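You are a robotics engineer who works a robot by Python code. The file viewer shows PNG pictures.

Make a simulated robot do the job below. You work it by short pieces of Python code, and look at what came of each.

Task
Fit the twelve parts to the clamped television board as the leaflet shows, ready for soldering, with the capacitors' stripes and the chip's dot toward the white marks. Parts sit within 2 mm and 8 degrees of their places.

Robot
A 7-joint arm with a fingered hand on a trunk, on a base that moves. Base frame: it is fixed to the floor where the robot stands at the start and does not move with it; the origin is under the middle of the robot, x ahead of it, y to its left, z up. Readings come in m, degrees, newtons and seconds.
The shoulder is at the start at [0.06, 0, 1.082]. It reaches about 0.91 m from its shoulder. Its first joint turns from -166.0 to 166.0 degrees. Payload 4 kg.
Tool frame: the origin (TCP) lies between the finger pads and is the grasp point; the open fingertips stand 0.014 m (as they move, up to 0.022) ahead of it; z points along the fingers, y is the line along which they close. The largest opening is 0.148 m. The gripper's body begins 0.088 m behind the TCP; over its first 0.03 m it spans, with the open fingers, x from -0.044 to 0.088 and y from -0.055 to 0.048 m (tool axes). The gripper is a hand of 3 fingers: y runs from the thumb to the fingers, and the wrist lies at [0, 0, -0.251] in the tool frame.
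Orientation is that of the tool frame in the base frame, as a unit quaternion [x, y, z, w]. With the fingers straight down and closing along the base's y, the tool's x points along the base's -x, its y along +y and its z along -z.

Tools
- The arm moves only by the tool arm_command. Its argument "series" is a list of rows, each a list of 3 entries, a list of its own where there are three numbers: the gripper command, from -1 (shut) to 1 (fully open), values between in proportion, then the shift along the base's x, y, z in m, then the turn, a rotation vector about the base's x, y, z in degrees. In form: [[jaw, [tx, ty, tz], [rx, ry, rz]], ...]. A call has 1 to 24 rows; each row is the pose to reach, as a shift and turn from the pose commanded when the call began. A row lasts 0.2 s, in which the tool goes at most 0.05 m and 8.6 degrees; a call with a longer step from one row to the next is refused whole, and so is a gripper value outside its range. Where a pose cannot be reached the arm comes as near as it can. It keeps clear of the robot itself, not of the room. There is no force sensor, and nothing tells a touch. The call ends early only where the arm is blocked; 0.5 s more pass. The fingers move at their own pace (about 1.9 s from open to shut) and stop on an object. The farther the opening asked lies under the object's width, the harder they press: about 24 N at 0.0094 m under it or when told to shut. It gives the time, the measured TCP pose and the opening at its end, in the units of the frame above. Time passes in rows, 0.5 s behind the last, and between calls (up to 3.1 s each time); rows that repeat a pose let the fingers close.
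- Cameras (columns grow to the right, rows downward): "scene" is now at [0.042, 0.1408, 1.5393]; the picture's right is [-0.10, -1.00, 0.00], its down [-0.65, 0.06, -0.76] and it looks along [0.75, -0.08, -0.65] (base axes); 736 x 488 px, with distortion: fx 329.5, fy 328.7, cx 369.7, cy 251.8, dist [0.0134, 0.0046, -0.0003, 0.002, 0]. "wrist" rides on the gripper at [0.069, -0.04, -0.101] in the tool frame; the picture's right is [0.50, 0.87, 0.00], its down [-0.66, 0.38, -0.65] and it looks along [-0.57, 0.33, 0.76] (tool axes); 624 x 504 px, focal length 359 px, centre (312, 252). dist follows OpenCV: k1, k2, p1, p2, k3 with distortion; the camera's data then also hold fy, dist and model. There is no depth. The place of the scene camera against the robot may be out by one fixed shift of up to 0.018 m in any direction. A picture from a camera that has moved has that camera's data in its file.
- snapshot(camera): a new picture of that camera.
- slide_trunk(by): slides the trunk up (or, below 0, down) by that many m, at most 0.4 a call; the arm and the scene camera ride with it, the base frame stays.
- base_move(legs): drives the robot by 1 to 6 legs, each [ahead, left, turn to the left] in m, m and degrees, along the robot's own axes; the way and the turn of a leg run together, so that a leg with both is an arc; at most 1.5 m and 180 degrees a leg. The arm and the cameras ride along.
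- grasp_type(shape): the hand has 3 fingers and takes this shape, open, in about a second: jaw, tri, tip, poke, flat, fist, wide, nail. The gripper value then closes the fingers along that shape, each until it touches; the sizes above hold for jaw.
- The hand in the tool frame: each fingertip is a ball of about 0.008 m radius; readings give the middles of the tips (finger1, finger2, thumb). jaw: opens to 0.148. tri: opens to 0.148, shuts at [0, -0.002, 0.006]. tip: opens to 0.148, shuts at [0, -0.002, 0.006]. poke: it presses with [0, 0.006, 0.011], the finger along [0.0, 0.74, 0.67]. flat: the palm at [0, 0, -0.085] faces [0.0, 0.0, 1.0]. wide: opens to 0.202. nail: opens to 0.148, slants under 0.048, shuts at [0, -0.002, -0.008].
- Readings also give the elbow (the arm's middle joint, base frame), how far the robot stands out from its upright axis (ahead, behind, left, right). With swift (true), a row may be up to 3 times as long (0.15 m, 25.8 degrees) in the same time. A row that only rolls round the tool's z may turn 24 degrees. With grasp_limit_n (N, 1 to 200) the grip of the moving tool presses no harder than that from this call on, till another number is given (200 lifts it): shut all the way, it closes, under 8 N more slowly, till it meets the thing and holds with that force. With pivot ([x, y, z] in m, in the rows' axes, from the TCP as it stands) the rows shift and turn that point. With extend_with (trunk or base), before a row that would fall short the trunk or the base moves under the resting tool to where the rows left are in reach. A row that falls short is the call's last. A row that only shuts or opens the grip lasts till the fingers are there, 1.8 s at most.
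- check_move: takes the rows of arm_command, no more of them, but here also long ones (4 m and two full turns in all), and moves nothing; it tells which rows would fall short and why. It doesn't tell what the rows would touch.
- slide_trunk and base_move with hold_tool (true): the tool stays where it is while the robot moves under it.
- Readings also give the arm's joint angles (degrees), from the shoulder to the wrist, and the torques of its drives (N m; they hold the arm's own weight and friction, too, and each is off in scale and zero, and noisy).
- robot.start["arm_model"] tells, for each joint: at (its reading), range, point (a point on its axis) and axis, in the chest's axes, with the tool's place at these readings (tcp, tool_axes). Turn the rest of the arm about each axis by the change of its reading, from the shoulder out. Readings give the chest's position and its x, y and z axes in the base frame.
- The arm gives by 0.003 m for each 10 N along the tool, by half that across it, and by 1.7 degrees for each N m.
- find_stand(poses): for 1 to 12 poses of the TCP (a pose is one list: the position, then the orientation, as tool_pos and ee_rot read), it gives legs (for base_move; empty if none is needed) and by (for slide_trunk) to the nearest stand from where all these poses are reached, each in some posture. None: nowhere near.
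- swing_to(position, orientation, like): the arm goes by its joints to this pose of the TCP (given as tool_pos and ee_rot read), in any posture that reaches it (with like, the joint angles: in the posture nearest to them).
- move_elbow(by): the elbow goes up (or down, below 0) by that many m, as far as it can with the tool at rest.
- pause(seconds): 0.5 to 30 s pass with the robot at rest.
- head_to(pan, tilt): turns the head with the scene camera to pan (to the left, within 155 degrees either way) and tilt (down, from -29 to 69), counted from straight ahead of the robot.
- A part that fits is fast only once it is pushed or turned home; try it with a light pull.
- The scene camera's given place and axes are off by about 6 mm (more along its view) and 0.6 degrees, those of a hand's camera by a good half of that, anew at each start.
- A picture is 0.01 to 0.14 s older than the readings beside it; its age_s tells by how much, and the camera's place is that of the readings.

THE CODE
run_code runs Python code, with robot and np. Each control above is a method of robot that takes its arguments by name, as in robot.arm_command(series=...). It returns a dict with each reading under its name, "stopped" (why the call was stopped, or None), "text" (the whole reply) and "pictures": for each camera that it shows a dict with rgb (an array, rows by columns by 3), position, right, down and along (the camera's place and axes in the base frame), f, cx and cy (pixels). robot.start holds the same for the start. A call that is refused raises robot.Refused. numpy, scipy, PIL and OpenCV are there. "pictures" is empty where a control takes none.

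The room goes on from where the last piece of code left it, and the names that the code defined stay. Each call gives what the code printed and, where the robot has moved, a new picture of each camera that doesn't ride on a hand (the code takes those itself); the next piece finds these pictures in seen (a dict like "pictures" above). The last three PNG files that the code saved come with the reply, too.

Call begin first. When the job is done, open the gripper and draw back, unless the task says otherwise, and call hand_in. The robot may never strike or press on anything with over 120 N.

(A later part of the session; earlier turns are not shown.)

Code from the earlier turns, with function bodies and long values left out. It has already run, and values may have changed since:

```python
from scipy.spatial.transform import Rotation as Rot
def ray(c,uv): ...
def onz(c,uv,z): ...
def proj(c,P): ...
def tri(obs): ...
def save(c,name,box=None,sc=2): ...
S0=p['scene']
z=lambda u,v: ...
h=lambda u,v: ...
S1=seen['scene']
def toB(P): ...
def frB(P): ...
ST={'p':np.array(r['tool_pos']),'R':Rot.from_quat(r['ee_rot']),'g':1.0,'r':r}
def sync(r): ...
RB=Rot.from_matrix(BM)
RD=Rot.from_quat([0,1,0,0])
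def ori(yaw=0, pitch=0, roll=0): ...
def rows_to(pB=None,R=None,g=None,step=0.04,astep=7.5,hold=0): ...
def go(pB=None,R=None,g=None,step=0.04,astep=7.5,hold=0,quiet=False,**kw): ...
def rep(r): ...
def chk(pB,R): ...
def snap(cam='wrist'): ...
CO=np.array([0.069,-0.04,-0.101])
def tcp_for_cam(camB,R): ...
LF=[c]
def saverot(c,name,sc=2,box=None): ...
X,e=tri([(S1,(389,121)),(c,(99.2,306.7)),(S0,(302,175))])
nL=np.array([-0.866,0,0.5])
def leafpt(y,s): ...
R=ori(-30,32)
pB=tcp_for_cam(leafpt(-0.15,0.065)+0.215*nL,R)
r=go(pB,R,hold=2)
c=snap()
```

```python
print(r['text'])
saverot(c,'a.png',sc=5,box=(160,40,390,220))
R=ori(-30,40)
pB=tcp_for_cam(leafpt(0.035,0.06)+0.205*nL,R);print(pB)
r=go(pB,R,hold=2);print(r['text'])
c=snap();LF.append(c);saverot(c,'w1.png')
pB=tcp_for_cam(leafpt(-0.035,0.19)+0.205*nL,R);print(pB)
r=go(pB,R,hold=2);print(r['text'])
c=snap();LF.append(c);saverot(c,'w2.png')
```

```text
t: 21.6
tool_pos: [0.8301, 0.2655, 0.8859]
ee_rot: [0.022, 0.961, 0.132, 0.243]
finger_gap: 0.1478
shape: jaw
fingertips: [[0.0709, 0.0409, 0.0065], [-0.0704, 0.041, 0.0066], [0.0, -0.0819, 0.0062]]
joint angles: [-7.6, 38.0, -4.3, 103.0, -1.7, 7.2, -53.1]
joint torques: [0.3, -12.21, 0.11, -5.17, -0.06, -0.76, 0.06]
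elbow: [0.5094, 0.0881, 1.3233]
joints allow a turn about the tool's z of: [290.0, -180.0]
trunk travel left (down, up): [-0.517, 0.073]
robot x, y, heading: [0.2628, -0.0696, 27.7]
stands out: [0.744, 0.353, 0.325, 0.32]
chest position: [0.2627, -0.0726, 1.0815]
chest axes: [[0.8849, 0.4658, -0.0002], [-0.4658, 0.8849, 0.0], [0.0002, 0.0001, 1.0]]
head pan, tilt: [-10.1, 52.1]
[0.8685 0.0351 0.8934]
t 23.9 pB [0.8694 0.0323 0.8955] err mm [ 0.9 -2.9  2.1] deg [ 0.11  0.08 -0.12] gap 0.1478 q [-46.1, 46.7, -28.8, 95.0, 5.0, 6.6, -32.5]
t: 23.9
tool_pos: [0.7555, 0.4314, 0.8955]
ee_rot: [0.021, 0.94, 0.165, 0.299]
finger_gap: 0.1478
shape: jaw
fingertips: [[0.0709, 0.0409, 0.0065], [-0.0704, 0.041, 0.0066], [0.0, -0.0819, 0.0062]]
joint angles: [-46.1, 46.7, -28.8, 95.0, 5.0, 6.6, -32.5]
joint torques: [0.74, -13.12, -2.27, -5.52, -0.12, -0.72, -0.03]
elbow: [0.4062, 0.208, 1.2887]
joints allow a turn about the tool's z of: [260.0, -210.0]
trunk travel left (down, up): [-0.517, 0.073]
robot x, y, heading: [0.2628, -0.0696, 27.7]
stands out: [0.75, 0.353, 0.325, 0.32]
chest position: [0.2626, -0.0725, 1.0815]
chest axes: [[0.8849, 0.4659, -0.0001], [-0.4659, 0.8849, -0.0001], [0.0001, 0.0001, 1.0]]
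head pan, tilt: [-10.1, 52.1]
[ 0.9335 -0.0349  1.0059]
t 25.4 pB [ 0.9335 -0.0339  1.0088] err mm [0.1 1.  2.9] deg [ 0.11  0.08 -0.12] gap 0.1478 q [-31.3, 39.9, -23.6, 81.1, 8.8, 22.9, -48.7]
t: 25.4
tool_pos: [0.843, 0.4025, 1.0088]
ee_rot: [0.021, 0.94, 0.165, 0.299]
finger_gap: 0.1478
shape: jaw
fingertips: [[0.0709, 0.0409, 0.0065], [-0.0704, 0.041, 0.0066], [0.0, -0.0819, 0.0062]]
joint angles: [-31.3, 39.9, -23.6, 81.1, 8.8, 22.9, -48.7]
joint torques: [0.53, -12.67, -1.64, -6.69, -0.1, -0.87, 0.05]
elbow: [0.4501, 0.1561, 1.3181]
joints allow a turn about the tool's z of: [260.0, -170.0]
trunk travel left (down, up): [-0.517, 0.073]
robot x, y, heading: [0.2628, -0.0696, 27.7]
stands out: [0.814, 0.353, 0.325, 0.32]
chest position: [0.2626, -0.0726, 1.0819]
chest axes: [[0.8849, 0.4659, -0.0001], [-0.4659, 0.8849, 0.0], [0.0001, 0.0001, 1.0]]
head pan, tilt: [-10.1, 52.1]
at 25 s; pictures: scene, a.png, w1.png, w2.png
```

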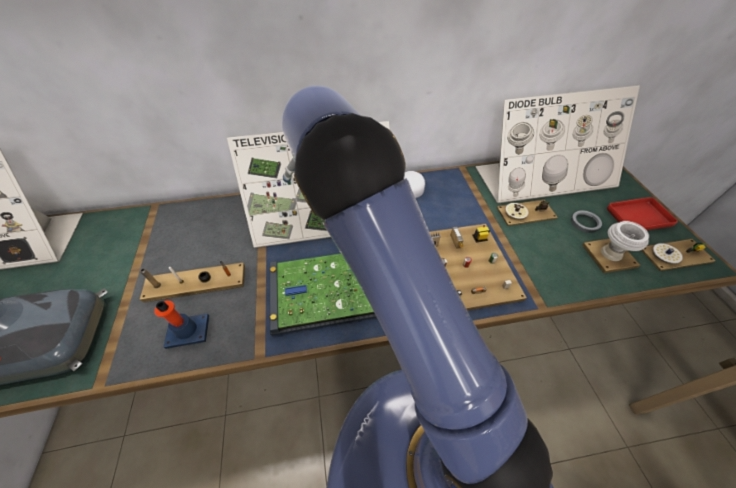

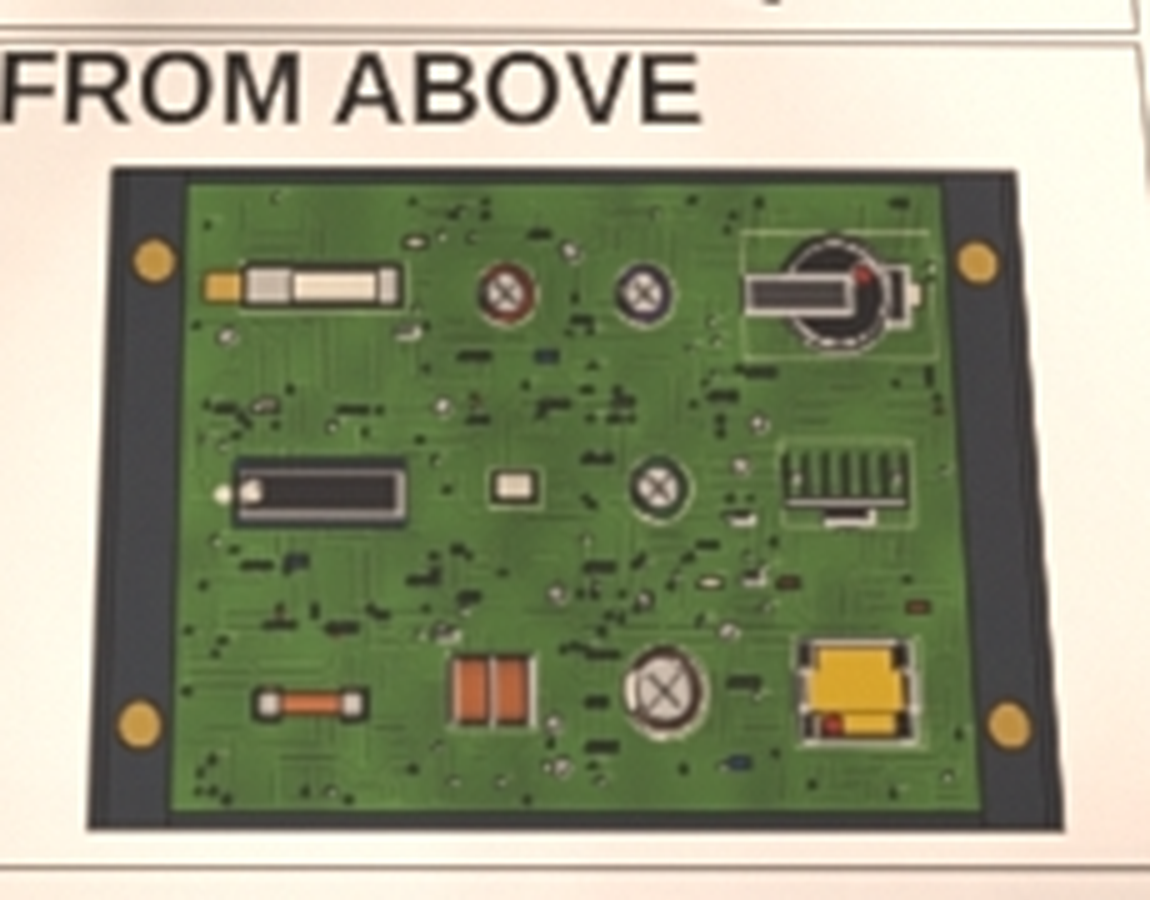

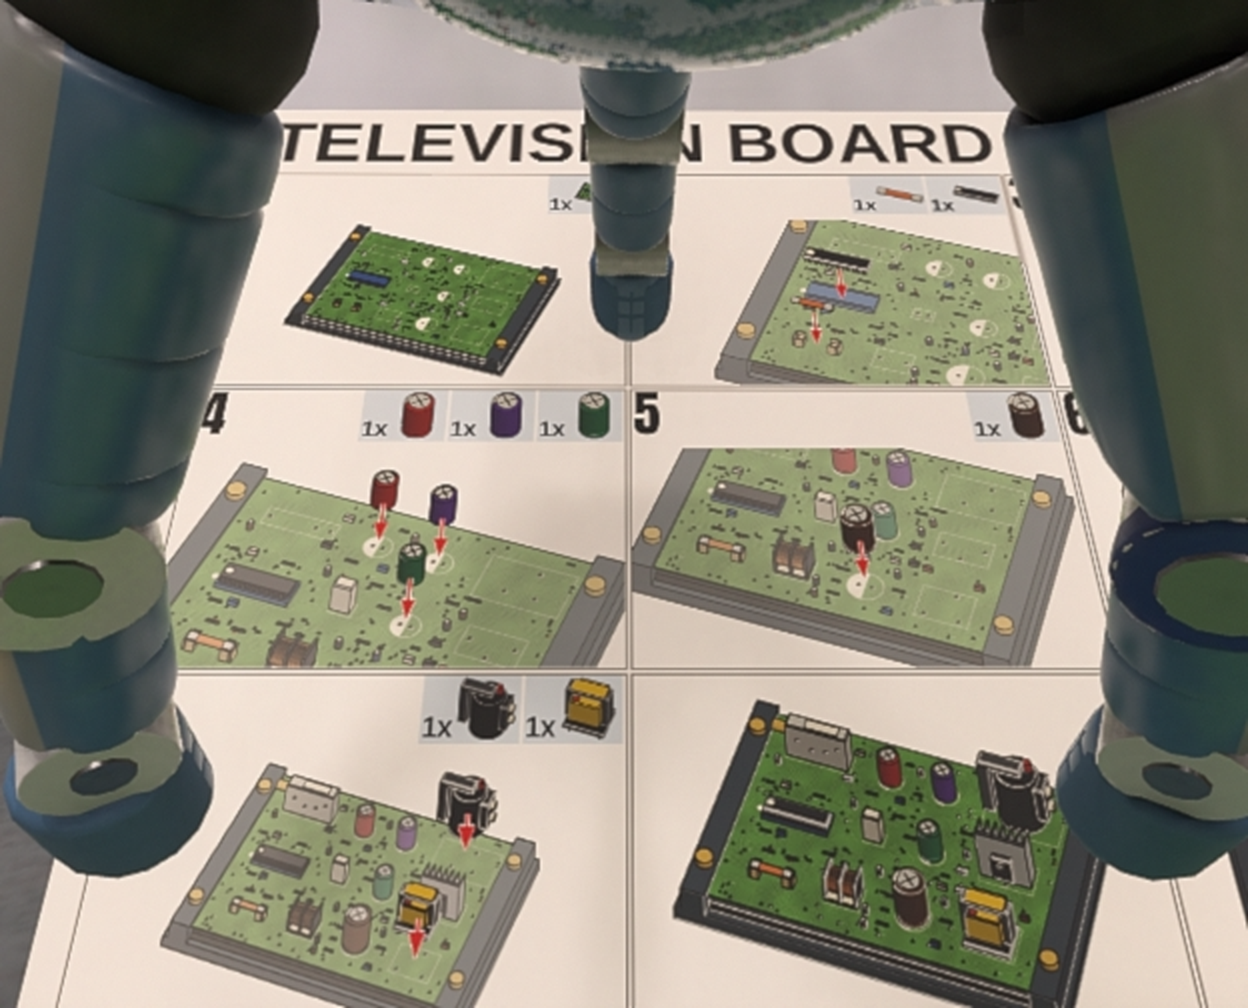

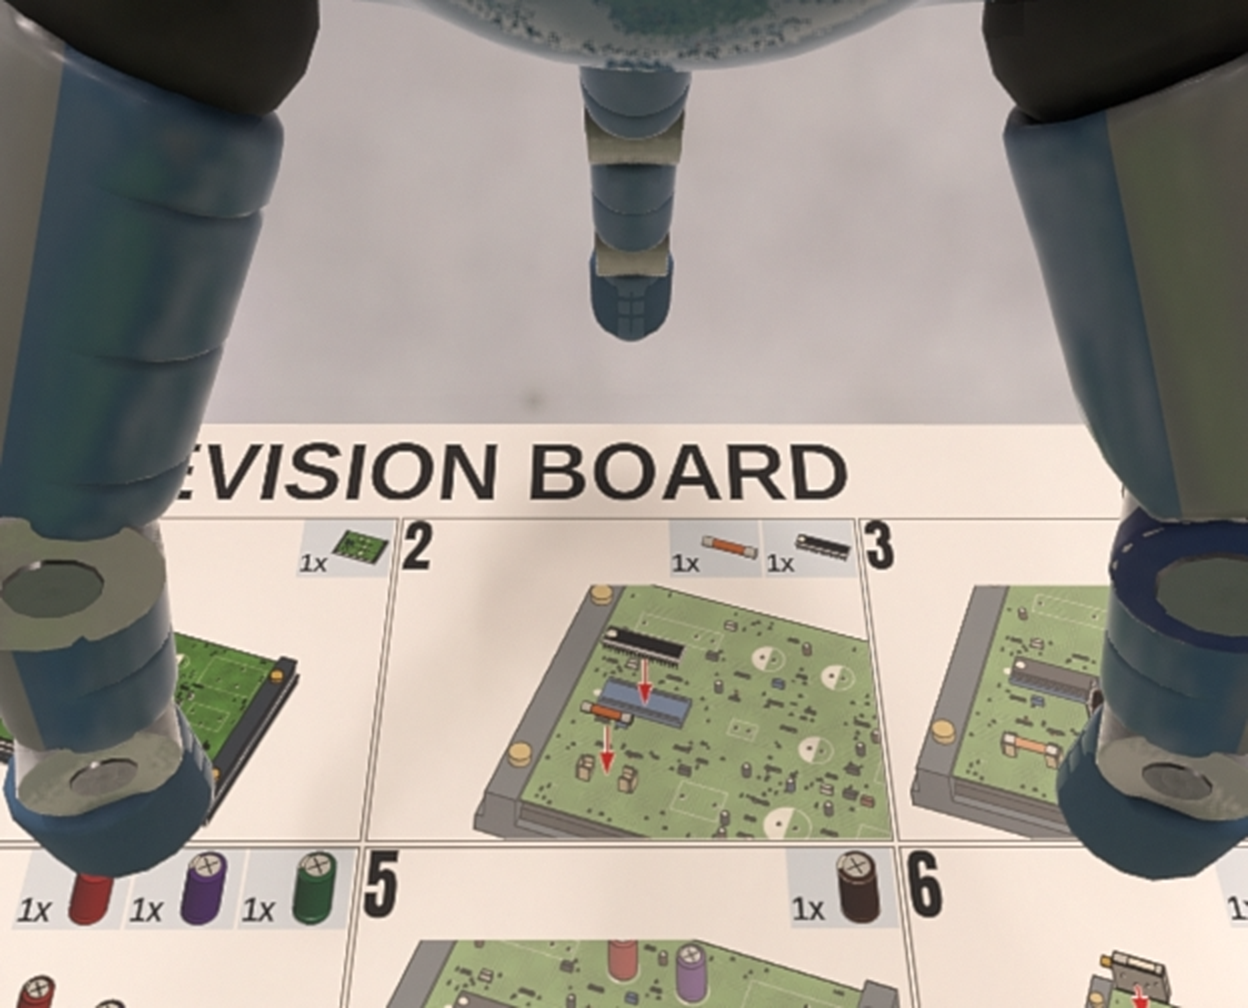

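```python
for c in LF:
    Rr=Rot.from_quat(c['tq']);Rc=Rot.from_quat(c['cq'])
    print(Rr.inv().apply(c['position']-c['tp']), Rc.inv().apply(c['position']-c['cp']), Rr.inv().apply(c['along']),Rr.inv().apply(c['right']),c['f'])
R=ori(-30,0)
r=go([0.70,-0.035,1.0],ori(-30,20))
R=ori(150,35)
pB=tcp_for_cam([0.68,-0.035,1.06],R);print(pB)
print(chk(pB,ori(60,20)))
print(chk(pB,ori(-120,20)))
```

```text
[ 0.0677 -0.0383 -0.099 ] [ 0.0697 -0.043  -0.0985] [-0.5656  0.3263  0.7573] [ 0.4987  0.8667 -0.0009] 359.2
[ 0.0698 -0.0407 -0.0992] [ 0.0694 -0.0391 -0.0989] [-0.5645  0.3278  0.7575] [ 0.5011  0.8655 -0.0012] 359.2
[ 0.0696 -0.0391 -0.0986] [ 0.0664 -0.0403 -0.0998] [-0.5658  0.3299  0.7556] [ 0.5014  0.8653 -0.0022] 359.2
[ 0.0692 -0.0394 -0.0983] [ 0.0681 -0.0373 -0.1006] [-0.5664  0.3279  0.7561] [ 0.5008  0.8656 -0.0002] 359.2
t 27.1 pB [ 0.7019 -0.0342  1.0035] err mm [1.9 0.8 3.5] deg [ 0.25 -0.12 -0.  ] gap 0.1478 q [-47.5, 13.7, -28.0, 114.4, -1.2, 34.6, -37.7]
[ 0.6726 -0.0351  0.9315]
every row is in reach
fingertips at the last pose, as now bent (base frame): [[0.575, 0.215, 0.901], [0.577, 0.355, 0.926], [0.693, 0.277, 0.95]]
every row is in reach
fingertips at the last pose, as now bent (base frame): [[0.655, 0.349, 0.95], [0.653, 0.209, 0.926], [0.537, 0.288, 0.901]]
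at 27 s; pictures: scene
```

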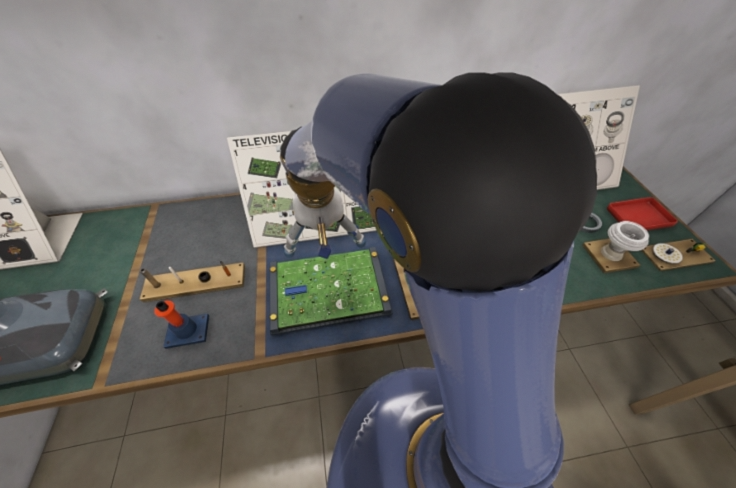

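```python
r=go([0.62,-0.035,1.0],ori(-30,0))
FT={}
for sh in ['tip','nail','tri','jaw']:
    r=robot.grasp_type(shape=sh); ST['g']=1.0
    ims=[]
    for g in [0,-0.4,-0.6,-0.8,-1]:
        r=go(g=g,hold=2,quiet=True)
        print(sh,g,r['finger_gap'],r['fingertips'], toB(r['tool_pos']))
        if g in(-0.6,-1): ims.append(snap()['rgb'])
    FT[sh]=ims
save(np.vstack([np.hstack([FT[s][i] for s in ['tip','nail','jaw']]) for i in (0,1)]),'a.png',sc=1)
```

```text
t 28.2 pB [ 0.6218 -0.0327  1.0027] err mm [1.8 2.3 2.7] deg [ 0.1  -0.06  0.11] gap 0.1478 q [-44.0, 12.8, -24.3, 112.2, 6.5, 56.1, -43.3]
tip 0 0.0735 [[0.0394, 0.0215, 0.0057], [-0.0388, 0.0221, 0.0052], [-0.0002, -0.0453, 0.0066]] [ 0.6218 -0.0329  1.0027]
tip -0.4 0.0441 [[0.0258, 0.0148, 0.0065], [-0.0259, 0.0147, 0.006], [0.0001, -0.03, 0.0064]] [ 0.6217 -0.0329  1.0027]
tip -0.6 0.0305 [[0.0191, 0.011, 0.0057], [-0.0184, 0.0111, 0.0056], [0.0004, -0.0233, 0.0056]] [ 0.6218 -0.033   1.0027]
tip -0.8 0.0141 [[0.0127, 0.0076, 0.0057], [-0.0128, 0.007, 0.0052], [0.0001, -0.015, 0.0065]] [ 0.6218 -0.0329  1.0027]
tip -1 0.0 [[0.0056, 0.0042, 0.0059], [-0.0048, 0.0043, 0.0058], [0.0004, -0.005, 0.0058]] [ 0.6218 -0.0329  1.0027]
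nail 0 0.0728 [[0.0378, 0.0215, 0.0062], [-0.0379, 0.0215, 0.0062], [-0.0001, -0.0458, 0.0062]] [ 0.6218 -0.0329  1.0027]
nail -0.4 0.0471 [[0.027, 0.0146, -0.0081], [-0.0273, 0.0147, -0.0078], [-0.0005, -0.0304, -0.0078]] [ 0.6217 -0.0329  1.0027]
nail -0.6 0.029 [[0.0191, 0.0119, -0.0082], [-0.0186, 0.0124, -0.0073], [-0.0004, -0.0227, -0.0079]] [ 0.6217 -0.0329  1.0027]
nail -0.8 0.0139 [[0.0119, 0.007, -0.0076], [-0.0129, 0.0082, -0.0093], [0.0003, -0.0155, -0.0081]] [ 0.6217 -0.0329  1.0027]
nail -1 0.0 [[0.0056, 0.0035, -0.0076], [-0.0065, 0.004, -0.0087], [-0.0005, -0.0044, -0.0082]] [ 0.6217 -0.0329  1.0027]
tri 0 0.0726 [[0.0395, 0.0217, 0.0054], [-0.0376, 0.0227, 0.0051], [-0.0007, -0.045, 0.0063]] [ 0.6218 -0.0329  1.0027]
tri -0.4 0.0442 [[0.026, 0.0142, 0.0058], [-0.0253, 0.0151, 0.0061], [-0.0005, -0.0297, 0.0065]] [ 0.6217 -0.0329  1.0027]
tri -0.6 0.0286 [[0.0191, 0.0104, 0.0064], [-0.019, 0.0106, 0.0062], [0.0001, -0.0224, 0.0064]] [ 0.6217 -0.0329  1.0027]
tri -0.8 0.0154 [[0.013, 0.0085, 0.0061], [-0.0123, 0.0081, 0.0057], [0.0, -0.015, 0.006]] [ 0.6217 -0.0329  1.0027]
tri -1 0.0 [[0.005, 0.0046, 0.0059], [-0.0051, 0.0045, 0.006], [0.0006, -0.0048, 0.0057]] [ 0.6218 -0.0329  1.0027]
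jaw 0 0.0738 [[0.0386, 0.0233, 0.0058], [-0.0385, 0.0224, 0.0068], [0.0001, -0.0448, 0.0069]] [ 0.6218 -0.0329  1.0027]
jaw -0.4 0.0454 [[0.0266, 0.0153, 0.0051], [-0.0255, 0.0148, 0.0043], [0.0002, -0.0305, 0.0058]] [ 0.6218 -0.0329  1.0027]
jaw -0.6 0.0294 [[0.0196, 0.011, 0.0058], [-0.019, 0.0106, 0.0056], [0.0003, -0.0219, 0.006]] [ 0.6217 -0.0329  1.0027]
jaw -0.8 0.0143 [[0.0125, 0.0069, 0.0062], [-0.0129, 0.0071, 0.0063], [0.0005, -0.0155, 0.0059]] [ 0.6217 -0.0329  1.0027]
jaw -1 0.0001 [[0.0047, 0.0041, 0.0062], [-0.0053, 0.0041, 0.0055], [0.0006, -0.003, 0.0061]] [ 0.6217 -0.0329  1.0027]
at 64 s; pictures: scene, a.png
```

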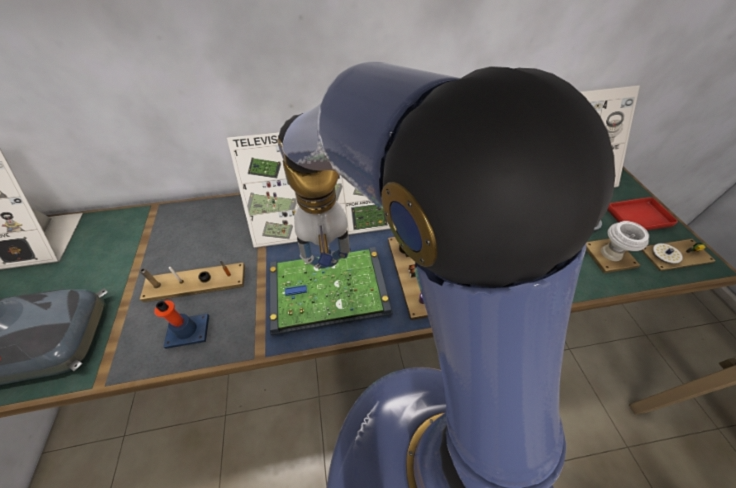

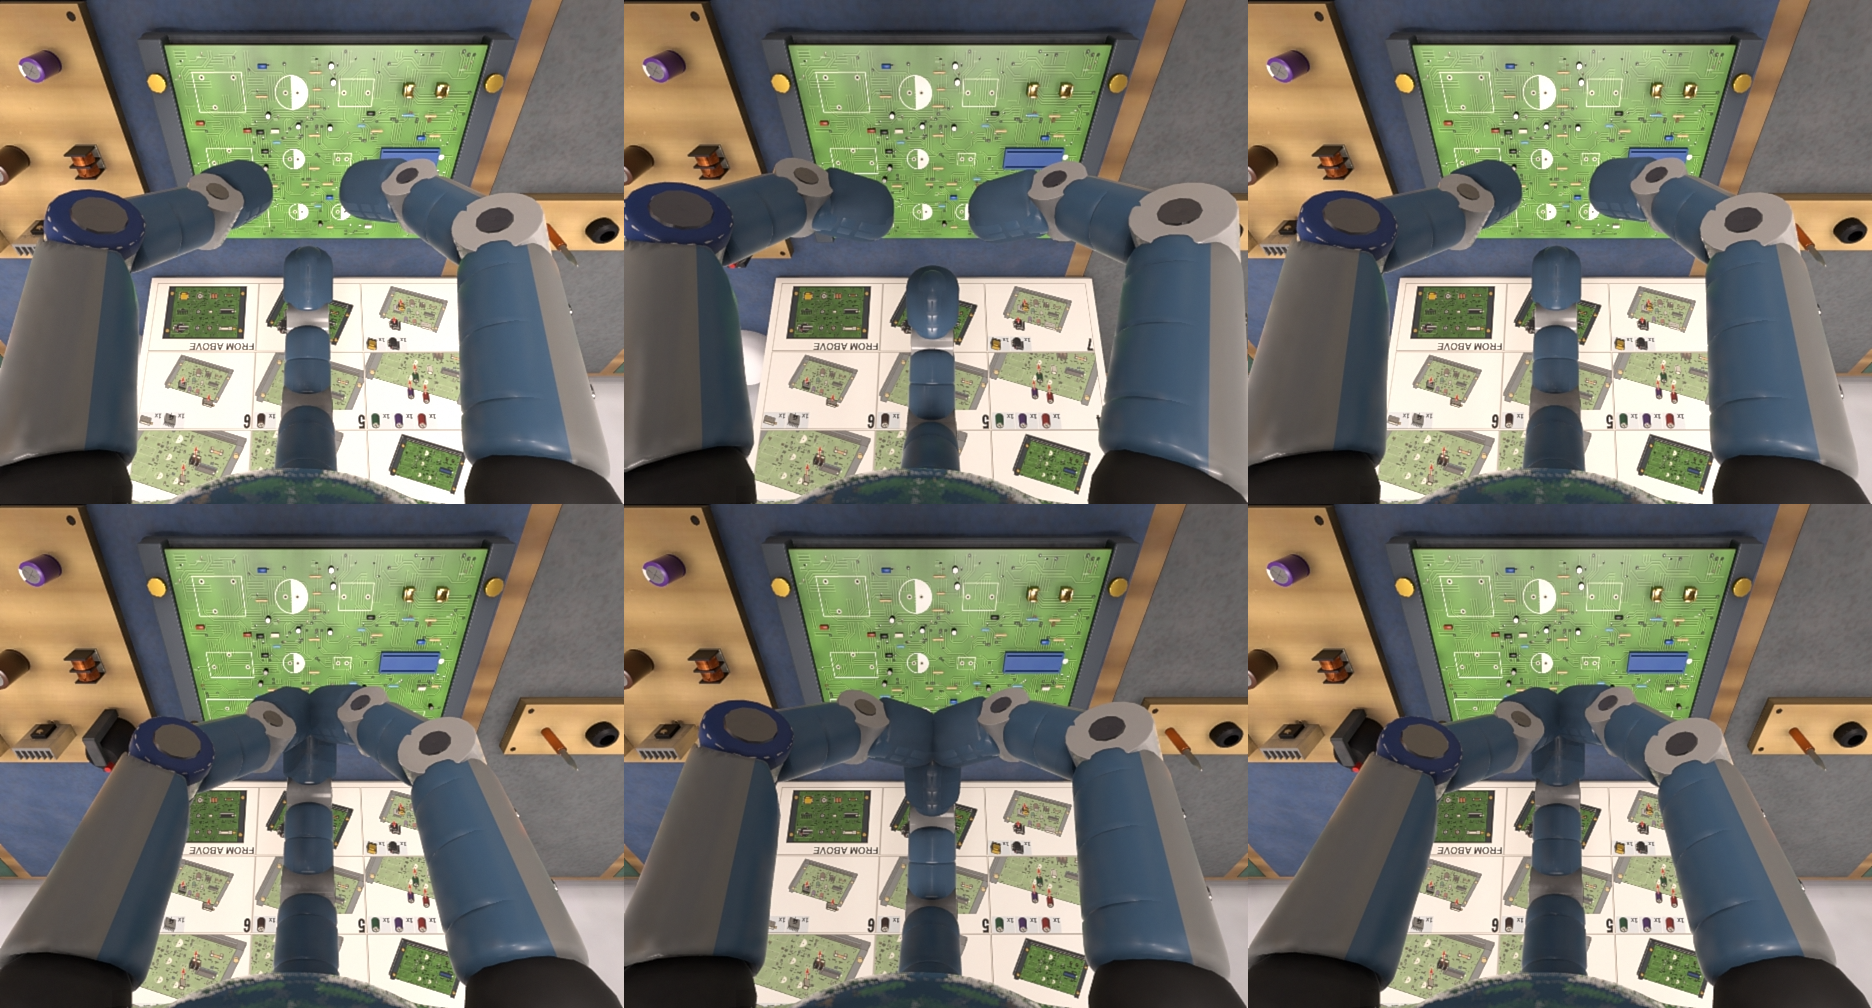

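```python
def vori(az,pitch):
    return RB*Rot.from_euler('z',az,degrees=True)*Rot.from_euler('y',-pitch,degrees=True)*Rot.from_euler('z',-30,degrees=True)*RD
def view(T,D,az,pitch,off=25):
    R=vori(az,pitch); a=np.radians(pitch+off); A=np.radians(az)
    d=np.array([np.sin(a)*np.cos(A),np.sin(a)*np.sin(A),-np.cos(a)])
    return tcp_for_cam(np.array(T)-D*d,R),R
def tipsB(pB,R,r=0.082):
    T=np.array([[.866*r,.5*r,.006],[-.866*r,.5*r,.006],[0,-r,.006]])
    return pB+toB(R.apply(T))
IM=[]
def shot(pB,R,g=None):
    t=tipsB(pB,R); assert t[:,2].min()>0.86,t
    r=go(pB,R,g,hold=2)
    c=snap();IM.append(c);return c
go(g=1,hold=3)
Tb=[0.68,-0.04,0.79]
for T,D,az,pi in [(Tb,.27,0,-20),([0.68,0.03,.79],.22,0,-5),([0.68,-0.10,.79],.22,0,-5),([0.68,-0.10,.79],.24,45,5),(Tb,.27,80,-10),([0.68,0.02,.79],.24,-45,0),(Tb,.27,-90,-15),([0.68,-0.1,.79],.23,-90,5),([0.68,-0.04,.79],.24,-135,0),(Tb,.27,-180,-25)]:
    pB,R=view(T,D,az,pi)
    c=shot(pB,R)
    if ST['r']['stopped']: break
def sheet(cs,name,n=3,sc=1):
    a=[c['rgb'] if isinstance(c,dict) else c for c in cs]
    while len(a)%n: a.append(np.zeros_like(a[0]))
    save(np.vstack([np.hstack(a[i:i+n]) for i in range(0,len(a),n)]),name,sc=sc)
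sheet(IM[:9],'a.png');save(IM[-1],'b.png',sc=2.5)
```

```text
t 65.8 pB [ 0.6218 -0.0329  1.0027] err mm [1.8 2.1 2.7] deg [0.06 0.1  0.11] gap 0.1464 q [-43.9, 12.9, -24.3, 112.1, 6.5, 56.3, -43.4]
t 66.9 pB [ 0.6993 -0.0384  0.9367] err mm [ 2.4  1.5 -0.1] deg [0.04 0.09 0.18] gap 0.1464 q [-29.3, 43.7, -22.0, 79.4, 18.7, 80.3, -56.3]
t 68.1 pB [0.6767 0.0306 0.8902] err mm [1.3 0.4 1. ] deg [-0.11  0.03  0.11] gap 0.1464 q [-41.7, 38.0, -21.4, 96.4, 18.4, 53.8, -47.7]
t 69.3 pB [ 0.6754 -0.099   0.8907] err mm [-0.   0.9  1.5] deg [-0.01 -0.02  0.11] gap 0.1464 q [-29.7, 32.4, -23.7, 106.9, 17.6, 49.4, -63.4]
t 71.2 pB [ 0.6579 -0.122   0.9028] err mm [ 0.5  0.3 -1.4] deg [-0.27 -0.28 -0.02] gap 0.1464 q [-18.0, 21.8, -12.8, 120.0, 13.4, 35.3, -109.4]
t 72.9 pB [ 0.6787 -0.0479  0.9365] err mm [ 0.4  0.8 -1. ] deg [-0.11  0.16  0.08] gap 0.1464 q [-30.9, 28.7, -10.7, 101.1, -4.2, 56.0, -116.3]
t 77.0 pB [0.6661 0.0339 0.9059] err mm [ 1.4 -1.5 -0.6] deg [0.   0.   0.11] gap 0.1464 q [-53.4, 34.7, -33.2, 102.8, 24.1, 49.7, -6.0]
t 78.9 pB [ 0.6812 -0.045   0.9363] err mm [ 1.  -1.  -1.4] deg [ 0.09 -0.04 -0.06] gap 0.1464 q [-41.1, 28.8, -39.0, 109.8, 42.1, 53.5, 8.7]
t 80.1 pB [ 0.6812 -0.0743  0.8966] err mm [ 1.  -1.1  1.1] deg [-0.15  0.05 -0.04] gap 0.1464 q [-52.4, 37.6, -45.6, 107.8, 28.3, 48.7, 23.7]
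t 82.3 pB [ 0.6956 -0.0254  0.9077] err mm [ 0.2 -0.6  1.2] deg [0.01 0.11 0.11] gap 0.1464 q [-58.0, 42.8, -52.8, 101.9, 40.5, 56.4, 63.7]
t 84.3 pB [ 0.6502 -0.0402  0.935 ] err mm [-0.2 -0.1  0.2] deg [0.05 0.18 0.06] gap 0.1464 q [-89.2, 29.7, -72.7, 132.8, 55.6, 22.0, 95.3]
at 84 s; pictures: scene, a.png, b.png
```

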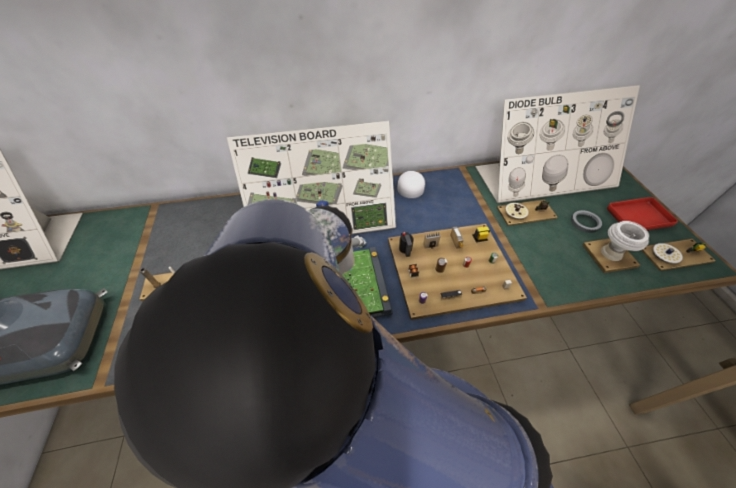

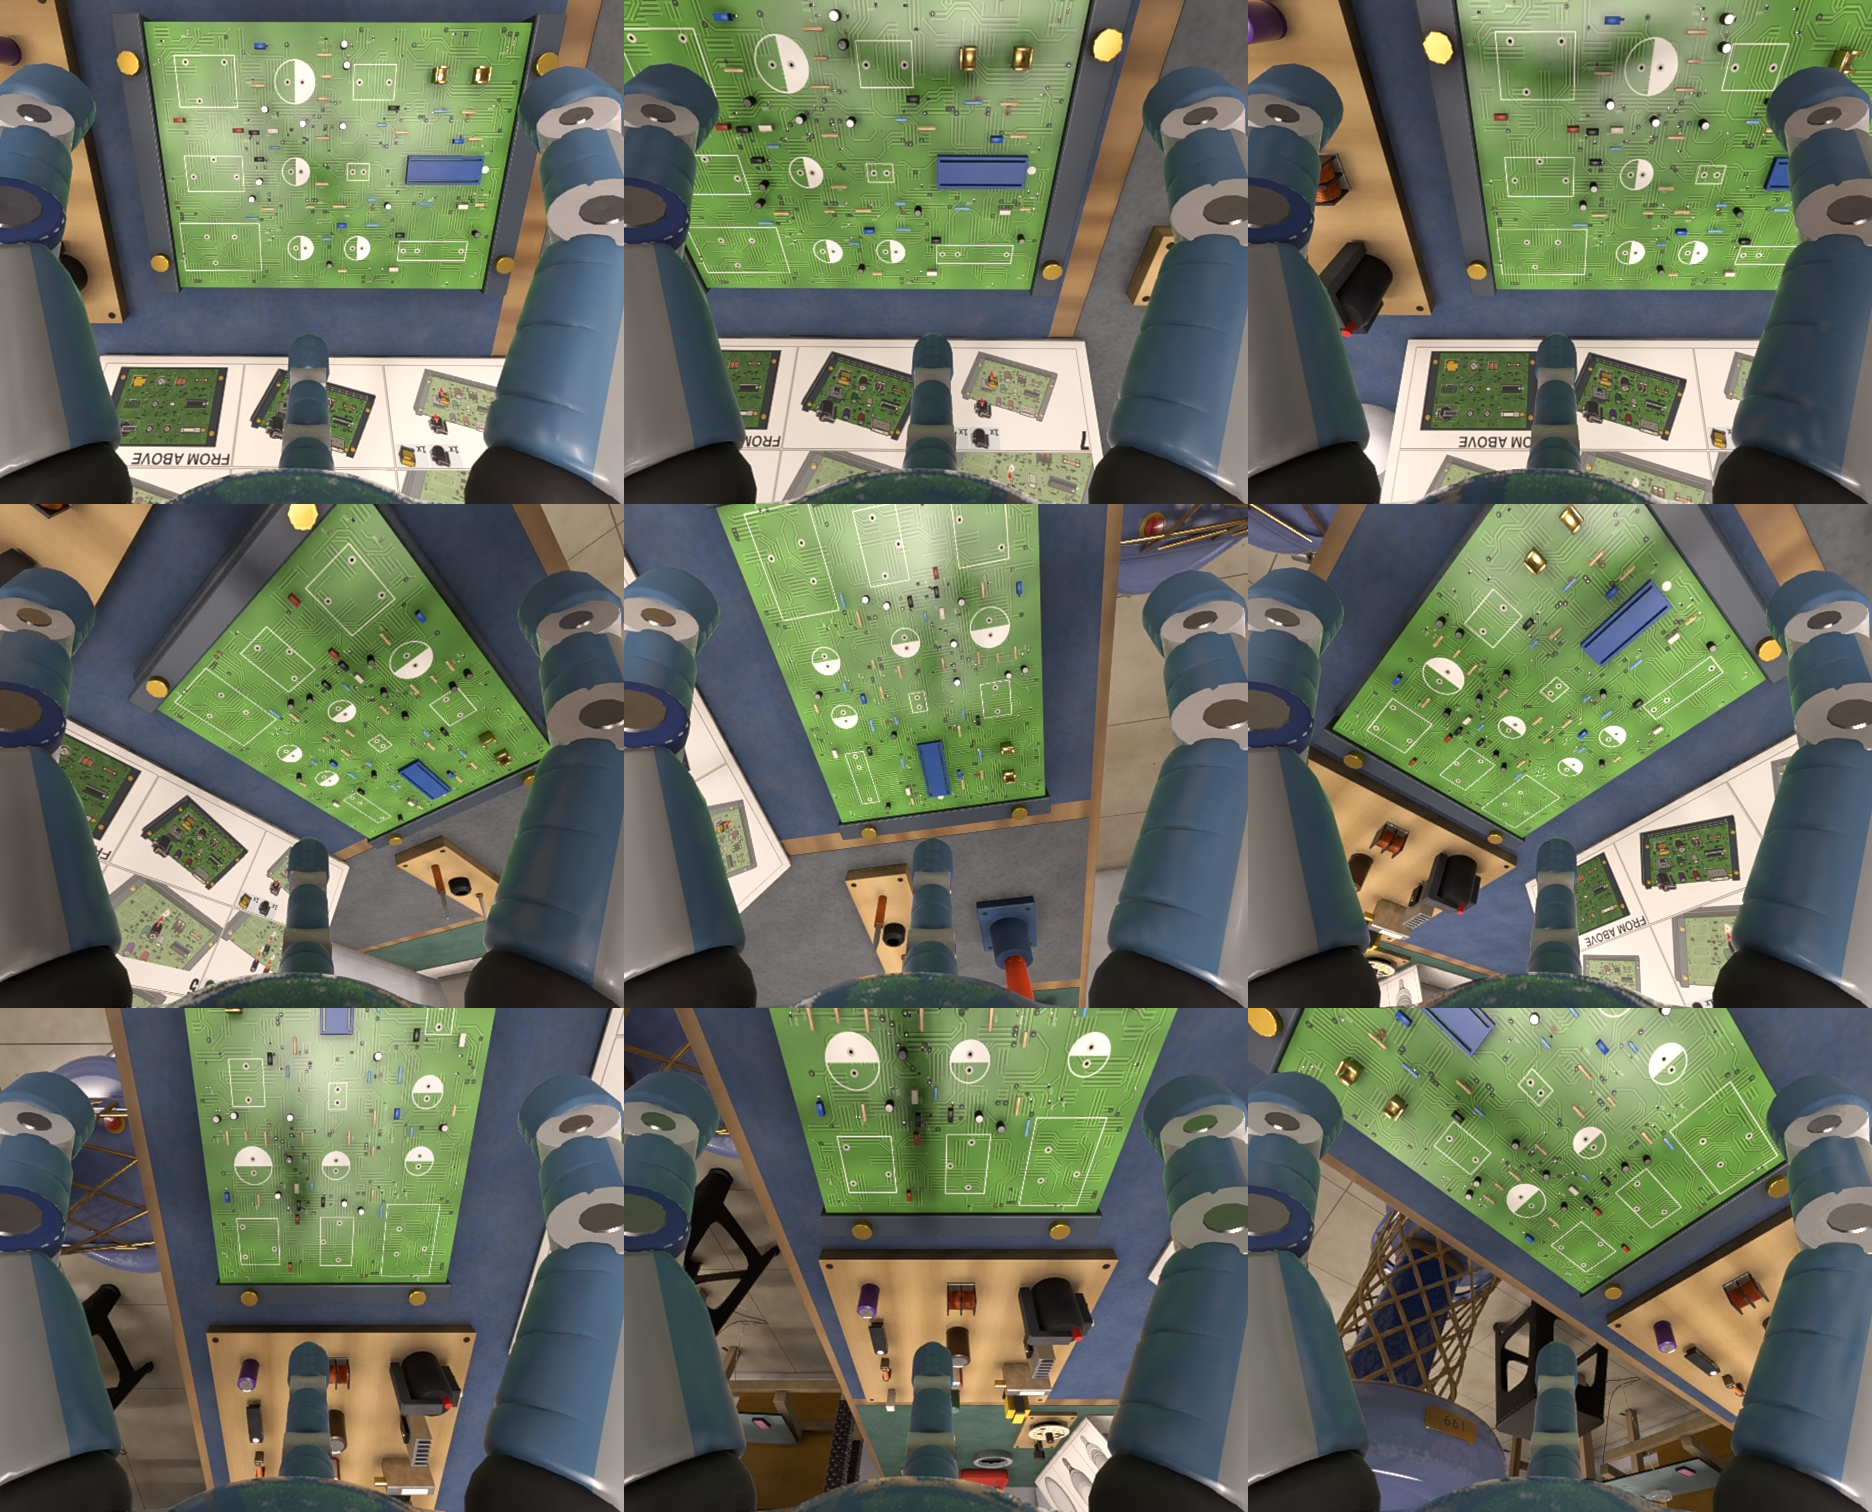

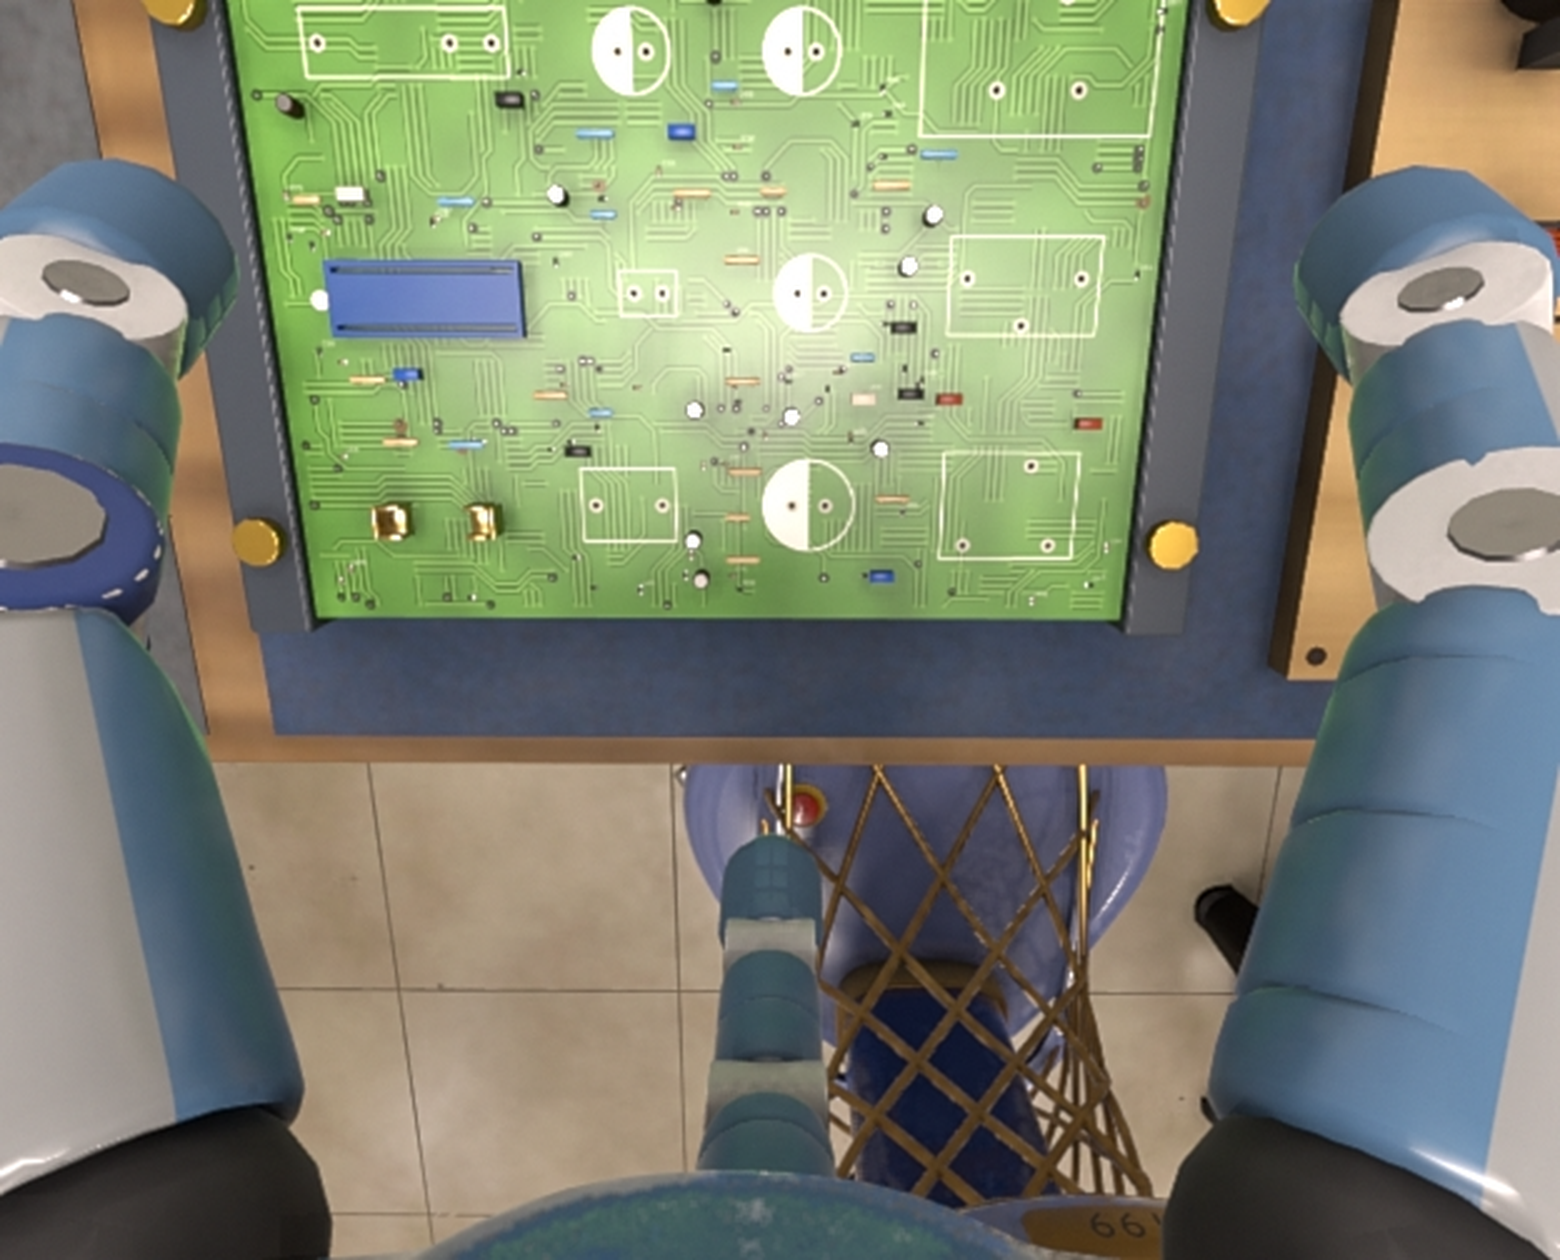

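```python
print(ST['r']['elbow'])
Tt=[0.70,-0.37,0.79]
go([0.65,-0.1,0.98],vori(-150,0))
for T,D,az,pi in [([0.70,-0.22,.79],.32,-170,-15),(Tt,.31,-180,-15),([0.66,-0.37,.79],.26,-180,10),(Tt,.30,-135,5),(Tt,.30,-90,0),([.70,-.25,.79],.30,-70,0),(Tt,.30,-45,5),(Tt,.32,0,-15),([.68,-.31,.79],.26,0,10),([.68,-.44,.79],.26,0,10),(Tt,.30,45,5),([.70,-.25,.79],.30,70,0)]:
    pB,R=view(T,D,az,pi)
    c=shot(pB,R)
    if ST['r']['stopped']: break
sheet(IM[10:16],'a.png');sheet(IM[16:22],'b.png');save(IM[11],'c.png',sc=2.5)
```

```text
[0.2641, 0.1293, 1.3698]
t 85.9 pB [ 0.6512 -0.1017  0.9813] err mm [ 1.2 -1.7  1.3] deg [-0.06  0.25 -0.06] gap 0.1464 q [-66.1, 30.6, -68.7, 111.9, 32.9, 60.7, 73.0]
t 87.8 pB [ 0.7052 -0.2162  0.9886] err mm [0.6 3.1 1.7] deg [0.13 0.23 0.17] gap 0.1464 q [-50.2, 27.5, -69.7, 115.7, 44.8, 48.3, 67.0]
t 89.2 pB [ 0.7045 -0.3667  0.9772] err mm [1.5 3.4 0.1] deg [-0.   -0.23  0.2 ] gap 0.1464 q [-23.4, 33.6, -64.3, 108.8, 50.8, 52.7, 55.4]
t 90.4 pB [ 0.7139 -0.3668  0.9183] err mm [0.9 3.4 0.9] deg [-0.07  0.12 -0.01] gap 0.1464 q [-14.9, 55.0, -59.1, 84.5, 40.8, 75.1, 71.2]
t 92.5 pB [ 0.7443 -0.3269  0.9563] err mm [ 0.6 -0.5  0.2] deg [-0.23 -0.01 -0.1 ] gap 0.1464 q [-19.4, 45.4, -53.1, 86.4, 32.6, 68.0, 36.9]
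t 94.3 pB [ 0.7006 -0.321   0.9605] err mm [ 0.5  2.  -0.4] deg [-0.03  0.11  0.29] gap 0.1464 q [-15.8, 32.4, -44.2, 99.8, 25.9, 58.5, -8.0]
t 95.4 pB [ 0.6823 -0.206   0.9612] err mm [-1.7 -0.2  0.3] deg [ 0.15 -0.05  0.06] gap 0.1464 q [-30.5, 24.7, -41.2, 108.9, 20.1, 53.6, -10.1]
t 96.8 pB [ 0.6564 -0.3232  0.9571] err mm [-0.1  3.1  1. ] deg [-0.02  0.1  -0.04] gap 0.1464 q [-13.8, 21.0, -37.7, 114.0, 15.1, 45.4, -46.5]
t 98.7 pB [ 0.697  -0.3681  0.9865] err mm [ 1.6  1.8 -0.4] deg [ 0.02  0.07 -0.03] gap 0.1464 q [3.0, 38.5, -27.0, 79.0, 10.0, 79.8, -89.5]
t 100.0 pB [ 0.6259 -0.3117  0.917 ] err mm [-1.1 -1.9 -0.4] deg [-0.09 -0.16 -0.02] gap 0.1464 q [0.8, 15.7, -22.6, 127.7, 19.6, 29.7, -98.4]
t 101.3 pB [ 0.6276 -0.4406  0.9182] err mm [ 0.6 -0.7  0.8] deg [ 0.02  0.04 -0.01] gap 0.1464 q [19.2, 24.7, -22.9, 113.8, 25.8, 38.3, -119.1]
t 103.2 pB [ 0.6565 -0.4114  0.9573] err mm [0.3 2.2 1.2] deg [ 0.13  0.14 -0.1 ] gap 0.1464 q [21.5, 25.2, -13.8, 102.3, 13.5, 53.0, -146.9]
t 104.8 pB [ 0.6852 -0.2922  0.962 ] err mm [1.4 1.9 1.1] deg [ 0.13 -0.1   0.23] gap 0.1464 q [6.6, 22.2, -9.2, 105.5, 4.6, 52.4, -147.9]
at 105 s; pictures: scene, a.png, b.png, c.png
```

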